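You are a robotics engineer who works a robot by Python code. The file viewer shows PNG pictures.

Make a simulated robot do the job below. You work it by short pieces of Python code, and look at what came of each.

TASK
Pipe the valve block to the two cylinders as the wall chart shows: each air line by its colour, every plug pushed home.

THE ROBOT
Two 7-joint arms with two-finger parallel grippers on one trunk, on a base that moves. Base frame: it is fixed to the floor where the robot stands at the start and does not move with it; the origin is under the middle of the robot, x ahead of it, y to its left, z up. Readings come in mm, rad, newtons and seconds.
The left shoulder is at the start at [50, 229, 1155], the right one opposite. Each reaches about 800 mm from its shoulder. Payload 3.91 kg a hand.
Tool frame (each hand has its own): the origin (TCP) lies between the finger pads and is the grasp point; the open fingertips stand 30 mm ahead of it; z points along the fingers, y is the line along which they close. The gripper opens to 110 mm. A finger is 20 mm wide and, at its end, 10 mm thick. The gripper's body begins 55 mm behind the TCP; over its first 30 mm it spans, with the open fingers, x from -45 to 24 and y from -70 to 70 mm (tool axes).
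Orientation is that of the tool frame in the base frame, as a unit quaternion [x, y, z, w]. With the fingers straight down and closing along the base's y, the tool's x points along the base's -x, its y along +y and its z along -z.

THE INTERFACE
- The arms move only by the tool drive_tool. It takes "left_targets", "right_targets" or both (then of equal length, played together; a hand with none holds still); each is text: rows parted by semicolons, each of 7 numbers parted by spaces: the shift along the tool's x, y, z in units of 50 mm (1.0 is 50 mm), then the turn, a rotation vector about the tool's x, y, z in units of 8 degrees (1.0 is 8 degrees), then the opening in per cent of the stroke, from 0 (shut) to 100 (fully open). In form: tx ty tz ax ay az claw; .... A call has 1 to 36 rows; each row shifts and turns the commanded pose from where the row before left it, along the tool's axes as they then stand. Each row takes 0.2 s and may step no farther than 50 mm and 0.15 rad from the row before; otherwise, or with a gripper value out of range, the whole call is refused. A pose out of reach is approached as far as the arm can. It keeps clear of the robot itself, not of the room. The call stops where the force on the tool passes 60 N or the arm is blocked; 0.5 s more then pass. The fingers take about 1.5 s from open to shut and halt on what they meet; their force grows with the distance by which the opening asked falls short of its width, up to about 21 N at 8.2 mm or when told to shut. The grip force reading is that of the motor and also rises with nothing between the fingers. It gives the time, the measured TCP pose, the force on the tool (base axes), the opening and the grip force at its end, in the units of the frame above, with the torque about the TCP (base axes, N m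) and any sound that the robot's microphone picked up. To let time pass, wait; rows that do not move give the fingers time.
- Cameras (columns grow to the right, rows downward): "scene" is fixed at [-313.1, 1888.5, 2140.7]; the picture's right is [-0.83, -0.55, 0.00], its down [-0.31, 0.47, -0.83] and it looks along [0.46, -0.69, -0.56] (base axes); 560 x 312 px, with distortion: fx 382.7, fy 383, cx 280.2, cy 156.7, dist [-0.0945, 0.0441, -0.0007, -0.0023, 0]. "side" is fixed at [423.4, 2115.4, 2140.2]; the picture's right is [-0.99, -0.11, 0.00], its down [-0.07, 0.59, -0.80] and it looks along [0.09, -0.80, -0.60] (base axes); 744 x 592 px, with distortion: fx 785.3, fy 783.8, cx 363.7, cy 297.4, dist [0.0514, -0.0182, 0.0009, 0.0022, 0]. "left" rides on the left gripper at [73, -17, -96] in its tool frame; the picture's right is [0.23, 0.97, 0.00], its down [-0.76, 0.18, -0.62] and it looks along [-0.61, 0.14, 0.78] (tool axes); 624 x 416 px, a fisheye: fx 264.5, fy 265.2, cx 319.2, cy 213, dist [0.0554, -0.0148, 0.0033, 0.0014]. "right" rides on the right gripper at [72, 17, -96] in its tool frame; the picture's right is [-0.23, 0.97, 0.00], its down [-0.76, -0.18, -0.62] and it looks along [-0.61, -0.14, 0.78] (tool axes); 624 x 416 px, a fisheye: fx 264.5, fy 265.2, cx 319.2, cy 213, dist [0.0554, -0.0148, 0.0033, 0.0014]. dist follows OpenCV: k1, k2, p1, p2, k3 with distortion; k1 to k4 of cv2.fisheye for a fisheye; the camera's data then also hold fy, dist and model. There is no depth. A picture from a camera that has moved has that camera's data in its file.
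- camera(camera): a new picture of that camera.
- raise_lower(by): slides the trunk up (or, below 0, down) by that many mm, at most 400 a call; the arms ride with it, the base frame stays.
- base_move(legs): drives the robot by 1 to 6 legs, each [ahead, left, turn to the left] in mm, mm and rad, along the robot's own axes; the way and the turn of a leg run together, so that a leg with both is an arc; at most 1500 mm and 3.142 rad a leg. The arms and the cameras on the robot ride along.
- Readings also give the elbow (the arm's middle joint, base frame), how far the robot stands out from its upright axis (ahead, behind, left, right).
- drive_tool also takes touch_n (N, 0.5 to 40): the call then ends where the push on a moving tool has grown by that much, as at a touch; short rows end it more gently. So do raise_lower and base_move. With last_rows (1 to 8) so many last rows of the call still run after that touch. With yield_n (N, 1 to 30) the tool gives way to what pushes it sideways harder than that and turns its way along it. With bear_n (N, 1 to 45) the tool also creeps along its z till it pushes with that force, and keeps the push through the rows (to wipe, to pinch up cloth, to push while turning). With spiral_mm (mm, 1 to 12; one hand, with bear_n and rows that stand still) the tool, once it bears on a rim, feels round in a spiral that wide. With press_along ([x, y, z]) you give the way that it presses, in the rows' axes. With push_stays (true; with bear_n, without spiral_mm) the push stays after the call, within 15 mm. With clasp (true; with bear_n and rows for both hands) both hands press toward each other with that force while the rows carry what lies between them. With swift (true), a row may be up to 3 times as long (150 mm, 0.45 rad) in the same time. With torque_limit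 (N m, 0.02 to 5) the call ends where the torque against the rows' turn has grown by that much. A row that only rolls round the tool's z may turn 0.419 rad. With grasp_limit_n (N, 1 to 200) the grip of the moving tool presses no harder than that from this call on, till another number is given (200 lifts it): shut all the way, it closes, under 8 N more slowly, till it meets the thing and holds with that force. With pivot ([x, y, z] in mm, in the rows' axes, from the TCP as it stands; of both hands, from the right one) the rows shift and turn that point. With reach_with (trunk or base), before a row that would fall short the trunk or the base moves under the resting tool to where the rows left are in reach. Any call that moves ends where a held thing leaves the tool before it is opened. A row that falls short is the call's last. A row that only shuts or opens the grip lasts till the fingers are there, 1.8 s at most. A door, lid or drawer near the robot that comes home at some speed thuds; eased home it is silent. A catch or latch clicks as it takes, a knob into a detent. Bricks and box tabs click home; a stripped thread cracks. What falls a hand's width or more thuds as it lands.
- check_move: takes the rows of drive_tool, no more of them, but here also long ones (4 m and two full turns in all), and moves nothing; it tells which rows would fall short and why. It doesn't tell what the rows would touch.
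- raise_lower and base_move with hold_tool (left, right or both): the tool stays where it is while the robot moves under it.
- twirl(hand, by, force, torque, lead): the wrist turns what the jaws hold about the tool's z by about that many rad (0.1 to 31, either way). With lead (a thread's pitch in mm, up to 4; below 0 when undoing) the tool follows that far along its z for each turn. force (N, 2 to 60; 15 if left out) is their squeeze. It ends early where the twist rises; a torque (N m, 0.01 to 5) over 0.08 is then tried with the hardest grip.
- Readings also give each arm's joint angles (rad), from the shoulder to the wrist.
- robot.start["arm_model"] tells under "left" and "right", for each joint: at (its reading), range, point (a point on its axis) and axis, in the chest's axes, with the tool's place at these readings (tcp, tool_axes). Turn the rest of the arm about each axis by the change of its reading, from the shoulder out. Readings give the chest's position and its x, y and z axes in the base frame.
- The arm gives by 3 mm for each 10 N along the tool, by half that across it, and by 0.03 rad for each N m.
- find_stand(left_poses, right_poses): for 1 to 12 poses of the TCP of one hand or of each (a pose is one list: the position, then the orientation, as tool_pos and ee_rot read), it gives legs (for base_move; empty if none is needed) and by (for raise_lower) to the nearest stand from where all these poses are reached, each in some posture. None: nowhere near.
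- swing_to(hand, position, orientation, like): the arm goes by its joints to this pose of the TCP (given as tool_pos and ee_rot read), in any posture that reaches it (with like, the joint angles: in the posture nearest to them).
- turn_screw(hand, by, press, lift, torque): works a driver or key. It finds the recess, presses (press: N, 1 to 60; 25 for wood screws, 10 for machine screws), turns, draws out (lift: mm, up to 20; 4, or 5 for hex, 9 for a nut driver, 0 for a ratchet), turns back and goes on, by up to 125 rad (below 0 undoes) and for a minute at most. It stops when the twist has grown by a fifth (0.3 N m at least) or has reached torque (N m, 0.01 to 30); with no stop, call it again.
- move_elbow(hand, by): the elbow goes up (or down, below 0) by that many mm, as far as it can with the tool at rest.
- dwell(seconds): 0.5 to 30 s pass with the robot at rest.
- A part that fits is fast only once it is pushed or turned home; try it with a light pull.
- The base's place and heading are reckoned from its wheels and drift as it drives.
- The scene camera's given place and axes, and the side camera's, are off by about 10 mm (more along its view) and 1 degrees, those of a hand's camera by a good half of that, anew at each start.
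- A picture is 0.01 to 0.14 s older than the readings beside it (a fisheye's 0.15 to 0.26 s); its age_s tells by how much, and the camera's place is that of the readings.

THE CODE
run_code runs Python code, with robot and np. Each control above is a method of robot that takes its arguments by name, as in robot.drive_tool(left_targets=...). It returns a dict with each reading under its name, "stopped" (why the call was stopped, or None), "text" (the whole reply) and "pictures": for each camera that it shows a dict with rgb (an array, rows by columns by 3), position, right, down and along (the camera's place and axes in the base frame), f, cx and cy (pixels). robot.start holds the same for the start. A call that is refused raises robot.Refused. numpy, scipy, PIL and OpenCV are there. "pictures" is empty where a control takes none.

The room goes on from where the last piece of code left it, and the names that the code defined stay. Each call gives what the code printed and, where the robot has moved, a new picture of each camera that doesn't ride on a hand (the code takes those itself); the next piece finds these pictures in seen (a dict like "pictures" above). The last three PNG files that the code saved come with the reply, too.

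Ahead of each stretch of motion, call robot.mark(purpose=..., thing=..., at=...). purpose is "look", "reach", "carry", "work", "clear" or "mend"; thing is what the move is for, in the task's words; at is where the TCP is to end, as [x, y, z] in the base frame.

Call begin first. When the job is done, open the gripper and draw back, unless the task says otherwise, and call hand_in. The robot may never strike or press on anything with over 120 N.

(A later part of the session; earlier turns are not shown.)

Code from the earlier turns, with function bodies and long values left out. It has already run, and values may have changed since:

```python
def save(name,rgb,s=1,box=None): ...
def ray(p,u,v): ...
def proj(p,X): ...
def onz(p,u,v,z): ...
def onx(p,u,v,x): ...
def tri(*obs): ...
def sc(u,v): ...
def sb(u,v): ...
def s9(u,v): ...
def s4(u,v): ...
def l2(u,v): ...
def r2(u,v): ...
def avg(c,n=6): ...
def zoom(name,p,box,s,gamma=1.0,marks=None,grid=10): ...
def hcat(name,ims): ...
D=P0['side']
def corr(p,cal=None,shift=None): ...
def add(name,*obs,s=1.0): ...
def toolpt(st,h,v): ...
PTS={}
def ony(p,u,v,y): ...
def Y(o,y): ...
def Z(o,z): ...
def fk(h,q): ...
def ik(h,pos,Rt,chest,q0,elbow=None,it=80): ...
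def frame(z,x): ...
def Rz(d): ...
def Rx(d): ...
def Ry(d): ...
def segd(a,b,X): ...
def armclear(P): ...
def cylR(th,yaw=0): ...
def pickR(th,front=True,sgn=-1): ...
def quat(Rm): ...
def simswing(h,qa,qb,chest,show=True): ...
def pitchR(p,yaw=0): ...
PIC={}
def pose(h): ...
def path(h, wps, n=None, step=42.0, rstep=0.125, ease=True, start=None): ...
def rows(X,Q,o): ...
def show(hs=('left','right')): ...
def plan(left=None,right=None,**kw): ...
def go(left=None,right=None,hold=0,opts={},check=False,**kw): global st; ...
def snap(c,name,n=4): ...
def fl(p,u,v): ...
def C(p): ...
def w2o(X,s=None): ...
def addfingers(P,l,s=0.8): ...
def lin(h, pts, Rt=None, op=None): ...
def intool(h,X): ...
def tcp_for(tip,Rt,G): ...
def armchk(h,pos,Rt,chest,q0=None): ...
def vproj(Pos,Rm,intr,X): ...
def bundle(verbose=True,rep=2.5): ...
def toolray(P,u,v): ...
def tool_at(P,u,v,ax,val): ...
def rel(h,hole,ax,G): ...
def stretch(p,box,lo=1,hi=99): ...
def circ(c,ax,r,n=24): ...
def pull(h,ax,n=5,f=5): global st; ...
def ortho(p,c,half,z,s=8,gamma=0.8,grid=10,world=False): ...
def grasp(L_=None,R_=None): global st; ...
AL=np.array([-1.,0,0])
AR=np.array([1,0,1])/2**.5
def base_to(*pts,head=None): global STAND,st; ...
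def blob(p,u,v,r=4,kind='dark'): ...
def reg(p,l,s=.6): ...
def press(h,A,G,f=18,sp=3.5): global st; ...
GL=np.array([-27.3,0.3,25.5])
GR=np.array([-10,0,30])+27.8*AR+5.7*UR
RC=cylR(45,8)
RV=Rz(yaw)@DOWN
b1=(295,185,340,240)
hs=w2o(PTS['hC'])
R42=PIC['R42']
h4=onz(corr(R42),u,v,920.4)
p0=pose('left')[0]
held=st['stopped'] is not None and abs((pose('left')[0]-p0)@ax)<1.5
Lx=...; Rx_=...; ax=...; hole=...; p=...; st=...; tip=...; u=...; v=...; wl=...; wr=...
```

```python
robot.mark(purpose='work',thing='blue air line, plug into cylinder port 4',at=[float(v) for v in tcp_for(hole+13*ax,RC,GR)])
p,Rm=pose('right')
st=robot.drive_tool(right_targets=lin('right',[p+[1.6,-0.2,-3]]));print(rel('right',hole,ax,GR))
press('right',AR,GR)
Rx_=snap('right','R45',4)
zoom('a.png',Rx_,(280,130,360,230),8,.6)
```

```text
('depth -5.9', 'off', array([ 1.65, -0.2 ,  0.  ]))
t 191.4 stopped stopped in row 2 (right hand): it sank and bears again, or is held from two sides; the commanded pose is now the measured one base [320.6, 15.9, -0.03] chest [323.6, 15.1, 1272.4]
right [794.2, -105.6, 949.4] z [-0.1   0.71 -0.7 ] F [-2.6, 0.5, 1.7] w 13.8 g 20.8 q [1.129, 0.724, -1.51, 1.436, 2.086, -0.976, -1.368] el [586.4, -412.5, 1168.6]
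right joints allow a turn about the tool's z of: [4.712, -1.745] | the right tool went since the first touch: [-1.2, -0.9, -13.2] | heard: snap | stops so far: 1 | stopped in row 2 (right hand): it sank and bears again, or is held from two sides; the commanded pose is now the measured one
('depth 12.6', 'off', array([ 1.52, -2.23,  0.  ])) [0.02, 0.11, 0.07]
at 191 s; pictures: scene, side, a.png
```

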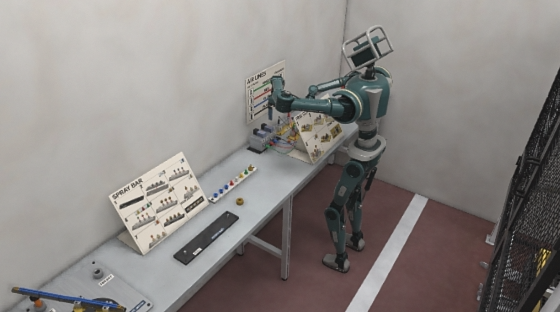

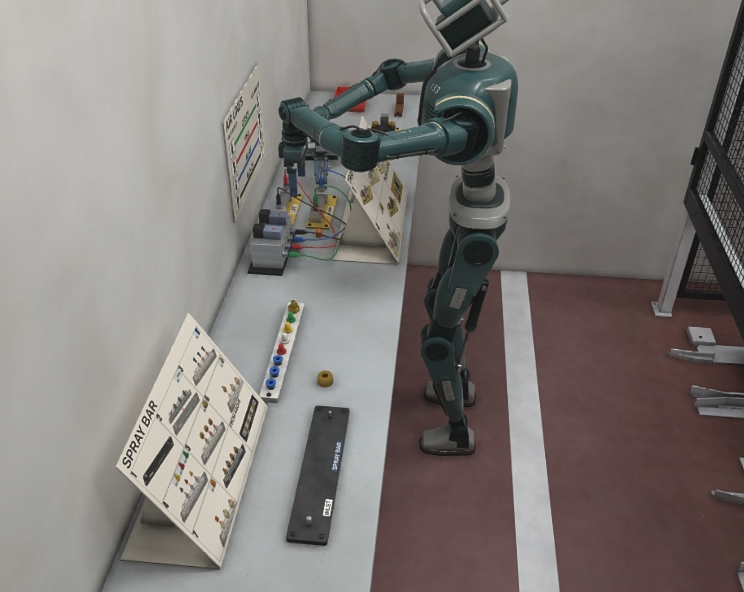

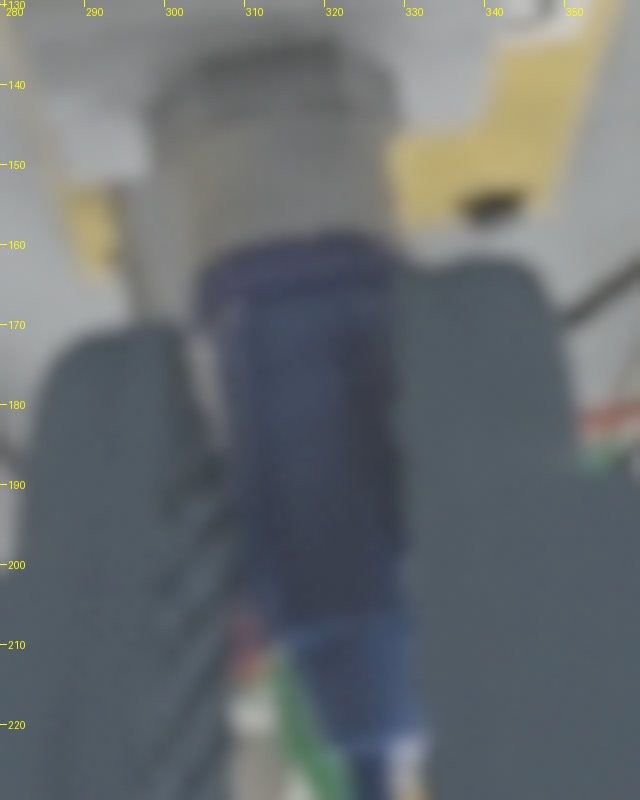

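```python
p0=pose('right')[0]
pull('right',ax)
held=st['stopped'] is not None and abs((pose('right')[0]-p0)@ax)<1.5
if held:
    robot.mark(purpose='clear',thing='blue air line, cylinder port 4',at=[820,-255,1110])
    p,Rm=pose('right')
    st=robot.drive_tool(right_targets=lin('right',[p],None,30))
    go(right=[(p-55*Rm[:,2]+[0,0,8],Rm,34),([820,-255,1110],cylR(45,0),110)],left=[([805,235,1195],RV,110)],step=32,hold=2)
    Lx=snap('left','L46',8);Rx_=snap('right','R46',8)
    zoom('a.png',Lx,(100,0,420,200),5,.8,grid=0)
    zoom('b.png',Rx_,(220,0,460,180),6,.8,grid=0)
    fin=avg('side',6)
    hcat('c.png',[zoom(None,D,(230,80,440,440),3,grid=0),zoom(None,fin,(230,80,440,440),3,grid=0)])
```

```text
t 192.6 stopped stopped in row 4 (right hand): the force on the tool changed by as much as was asked; the commanded pose now lies on the row's line, as far along as the tool got base [320.6, 15.9, -0.03] chest [324.0, 15.1, 1272.7]
right [794.0, -105.5, 949.5] z [-0.1   0.71 -0.7 ] F [-1.1, -0.7, -0.4] w 13.8 g 21.6 q [1.127, 0.728, -1.508, 1.443, 2.077, -0.97, -1.36] el [582.3, -414.8, 1170.4]
right joints allow a turn about the tool's z of: [4.712, -1.745] | stops so far: 1 | stopped in row 4 (right hand): the force on the tool changed by as much as was asked; the commanded pose now lies on the row's line, as far along as the tool got
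moved -0.10000000000002274
t 195.5 stopped None base [320.6, 15.9, -0.03] chest [325.2, 14.3, 1273.9]
left [804.1, 237.0, 1193.2] z [-0.  0. -1.] F [1.0, 0.5, 1.1] w 109.8 g 0.1 q [1.873, 0.838, -1.634, 1.679, -1.353, 1.714, -2.276] el [601.3, 452.7, 1339.4]
right [821.2, -254.7, 1108.0] z [ 0.    0.71 -0.7 ] F [-0.6, -1.0, -0.2] w 109.9 g 0.0 q [1.351, 1.023, -1.346, 1.426, 2.206, -1.335, -1.299] el [533.0, -475.9, 1237.6]
left joints allow a turn about the tool's z of: [0.698, -5.411] | right joints allow a turn about the tool's z of: [4.538, -1.745] | stops so far: 1
at 196 s; pictures: scene, side, a.png, b.png, c.png
```

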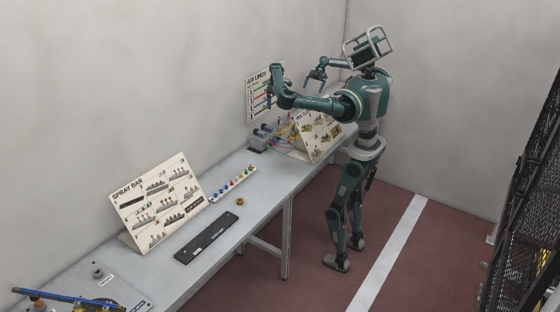

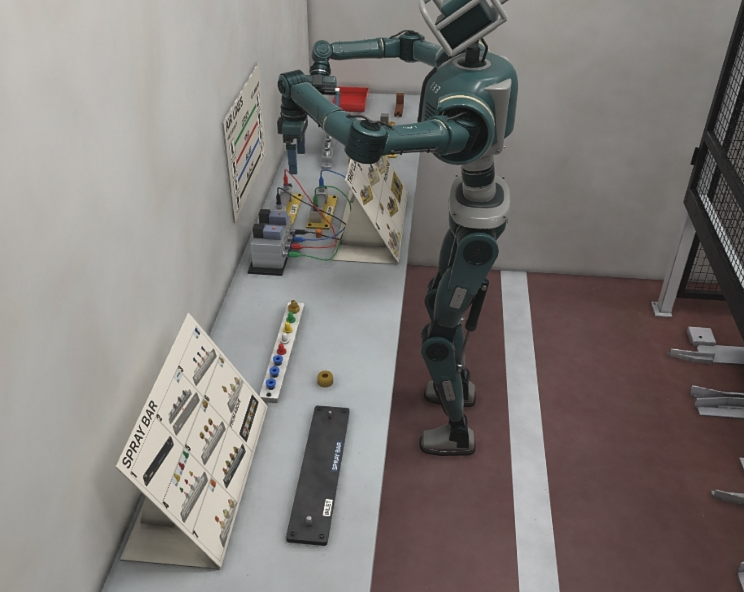

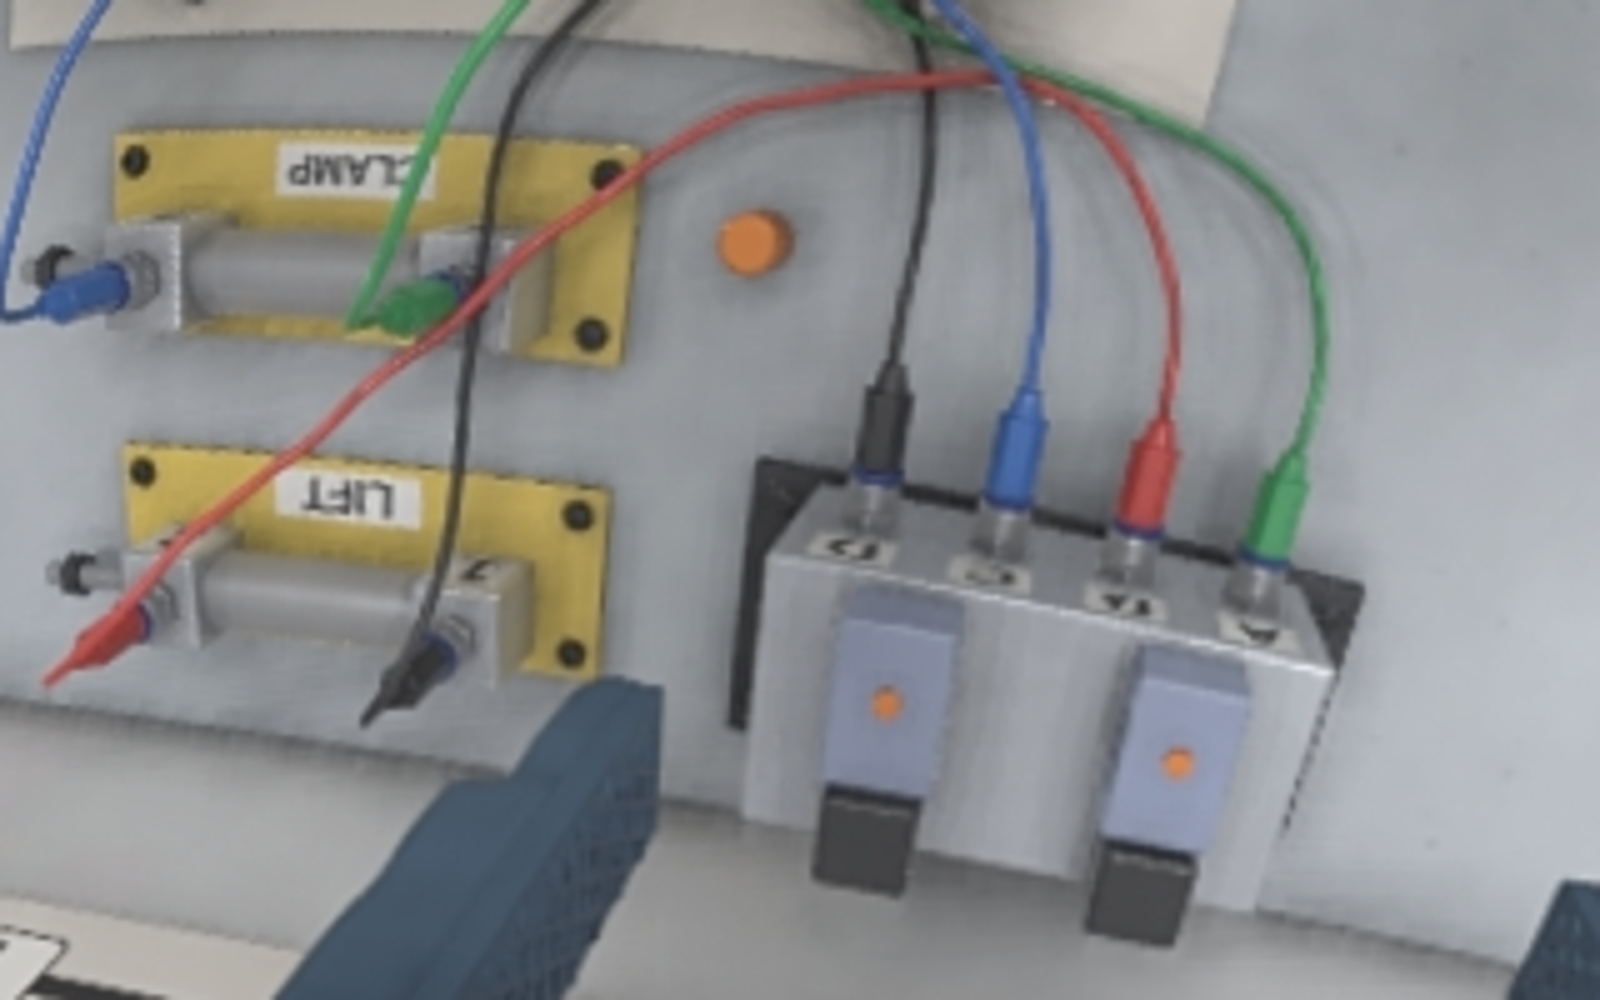

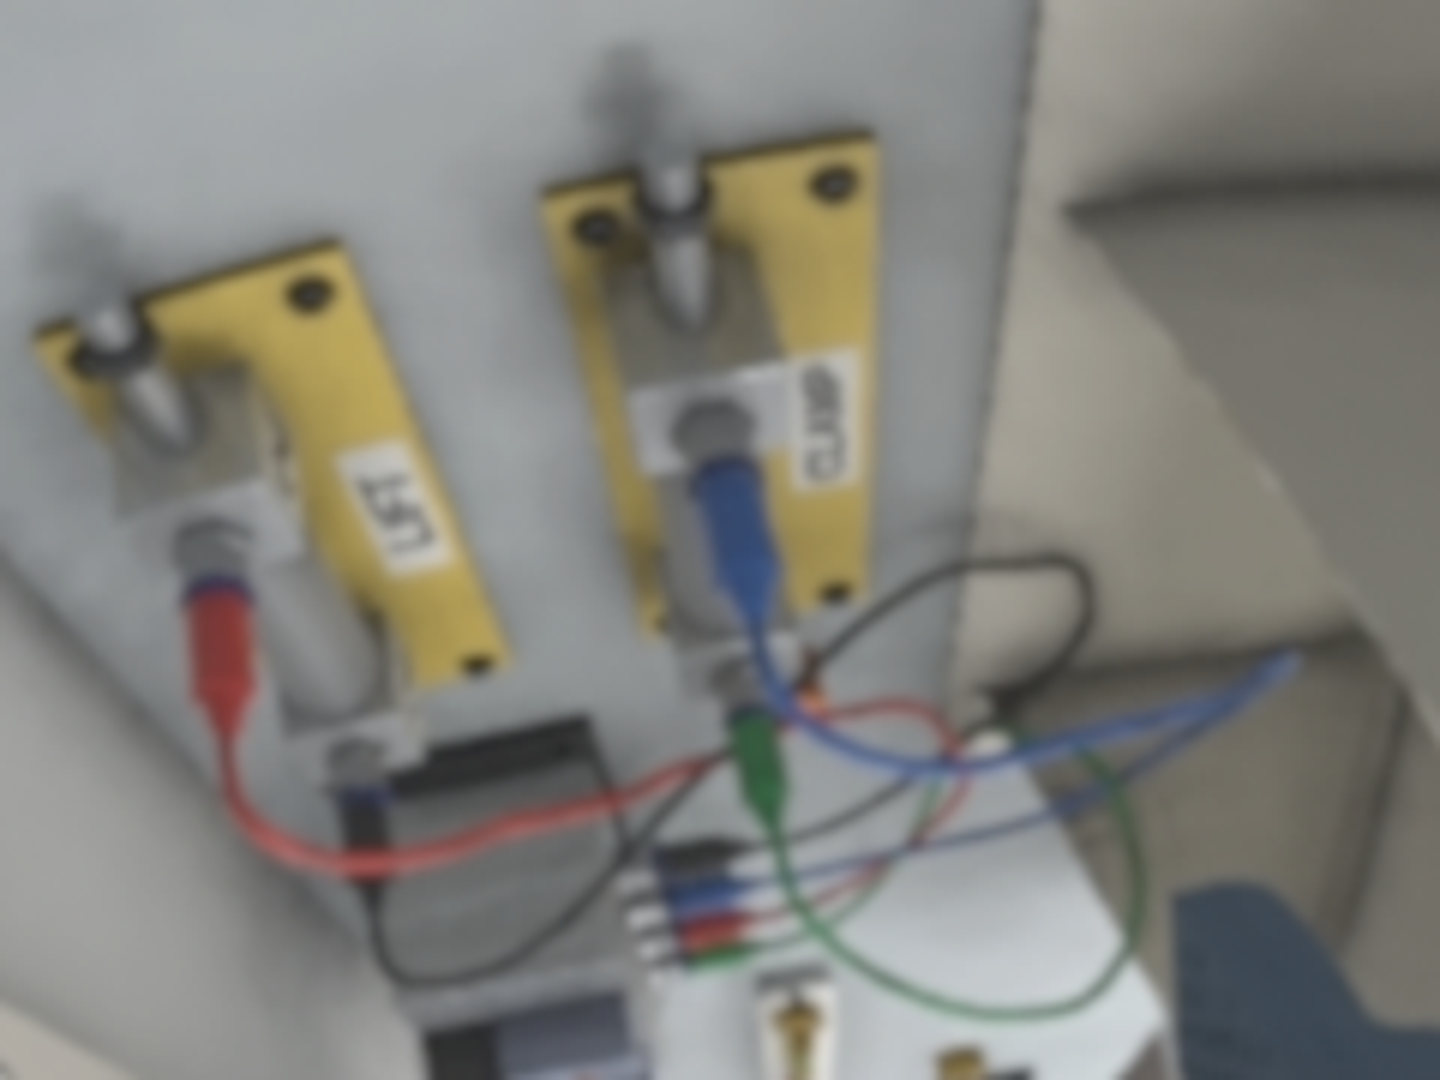

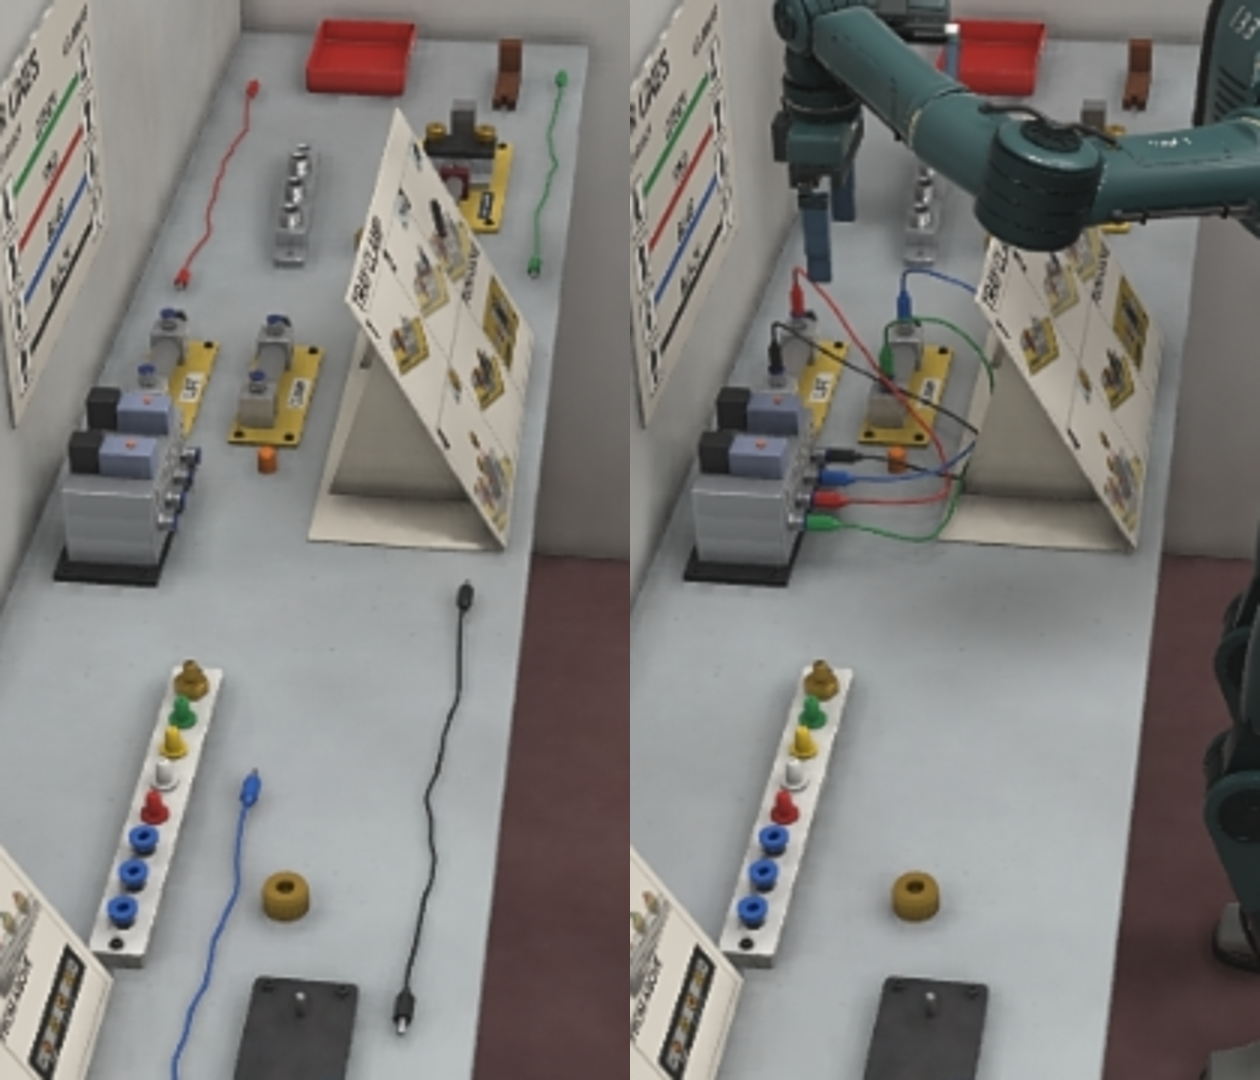

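Request:
hand_in()

```text
Handed in.
```

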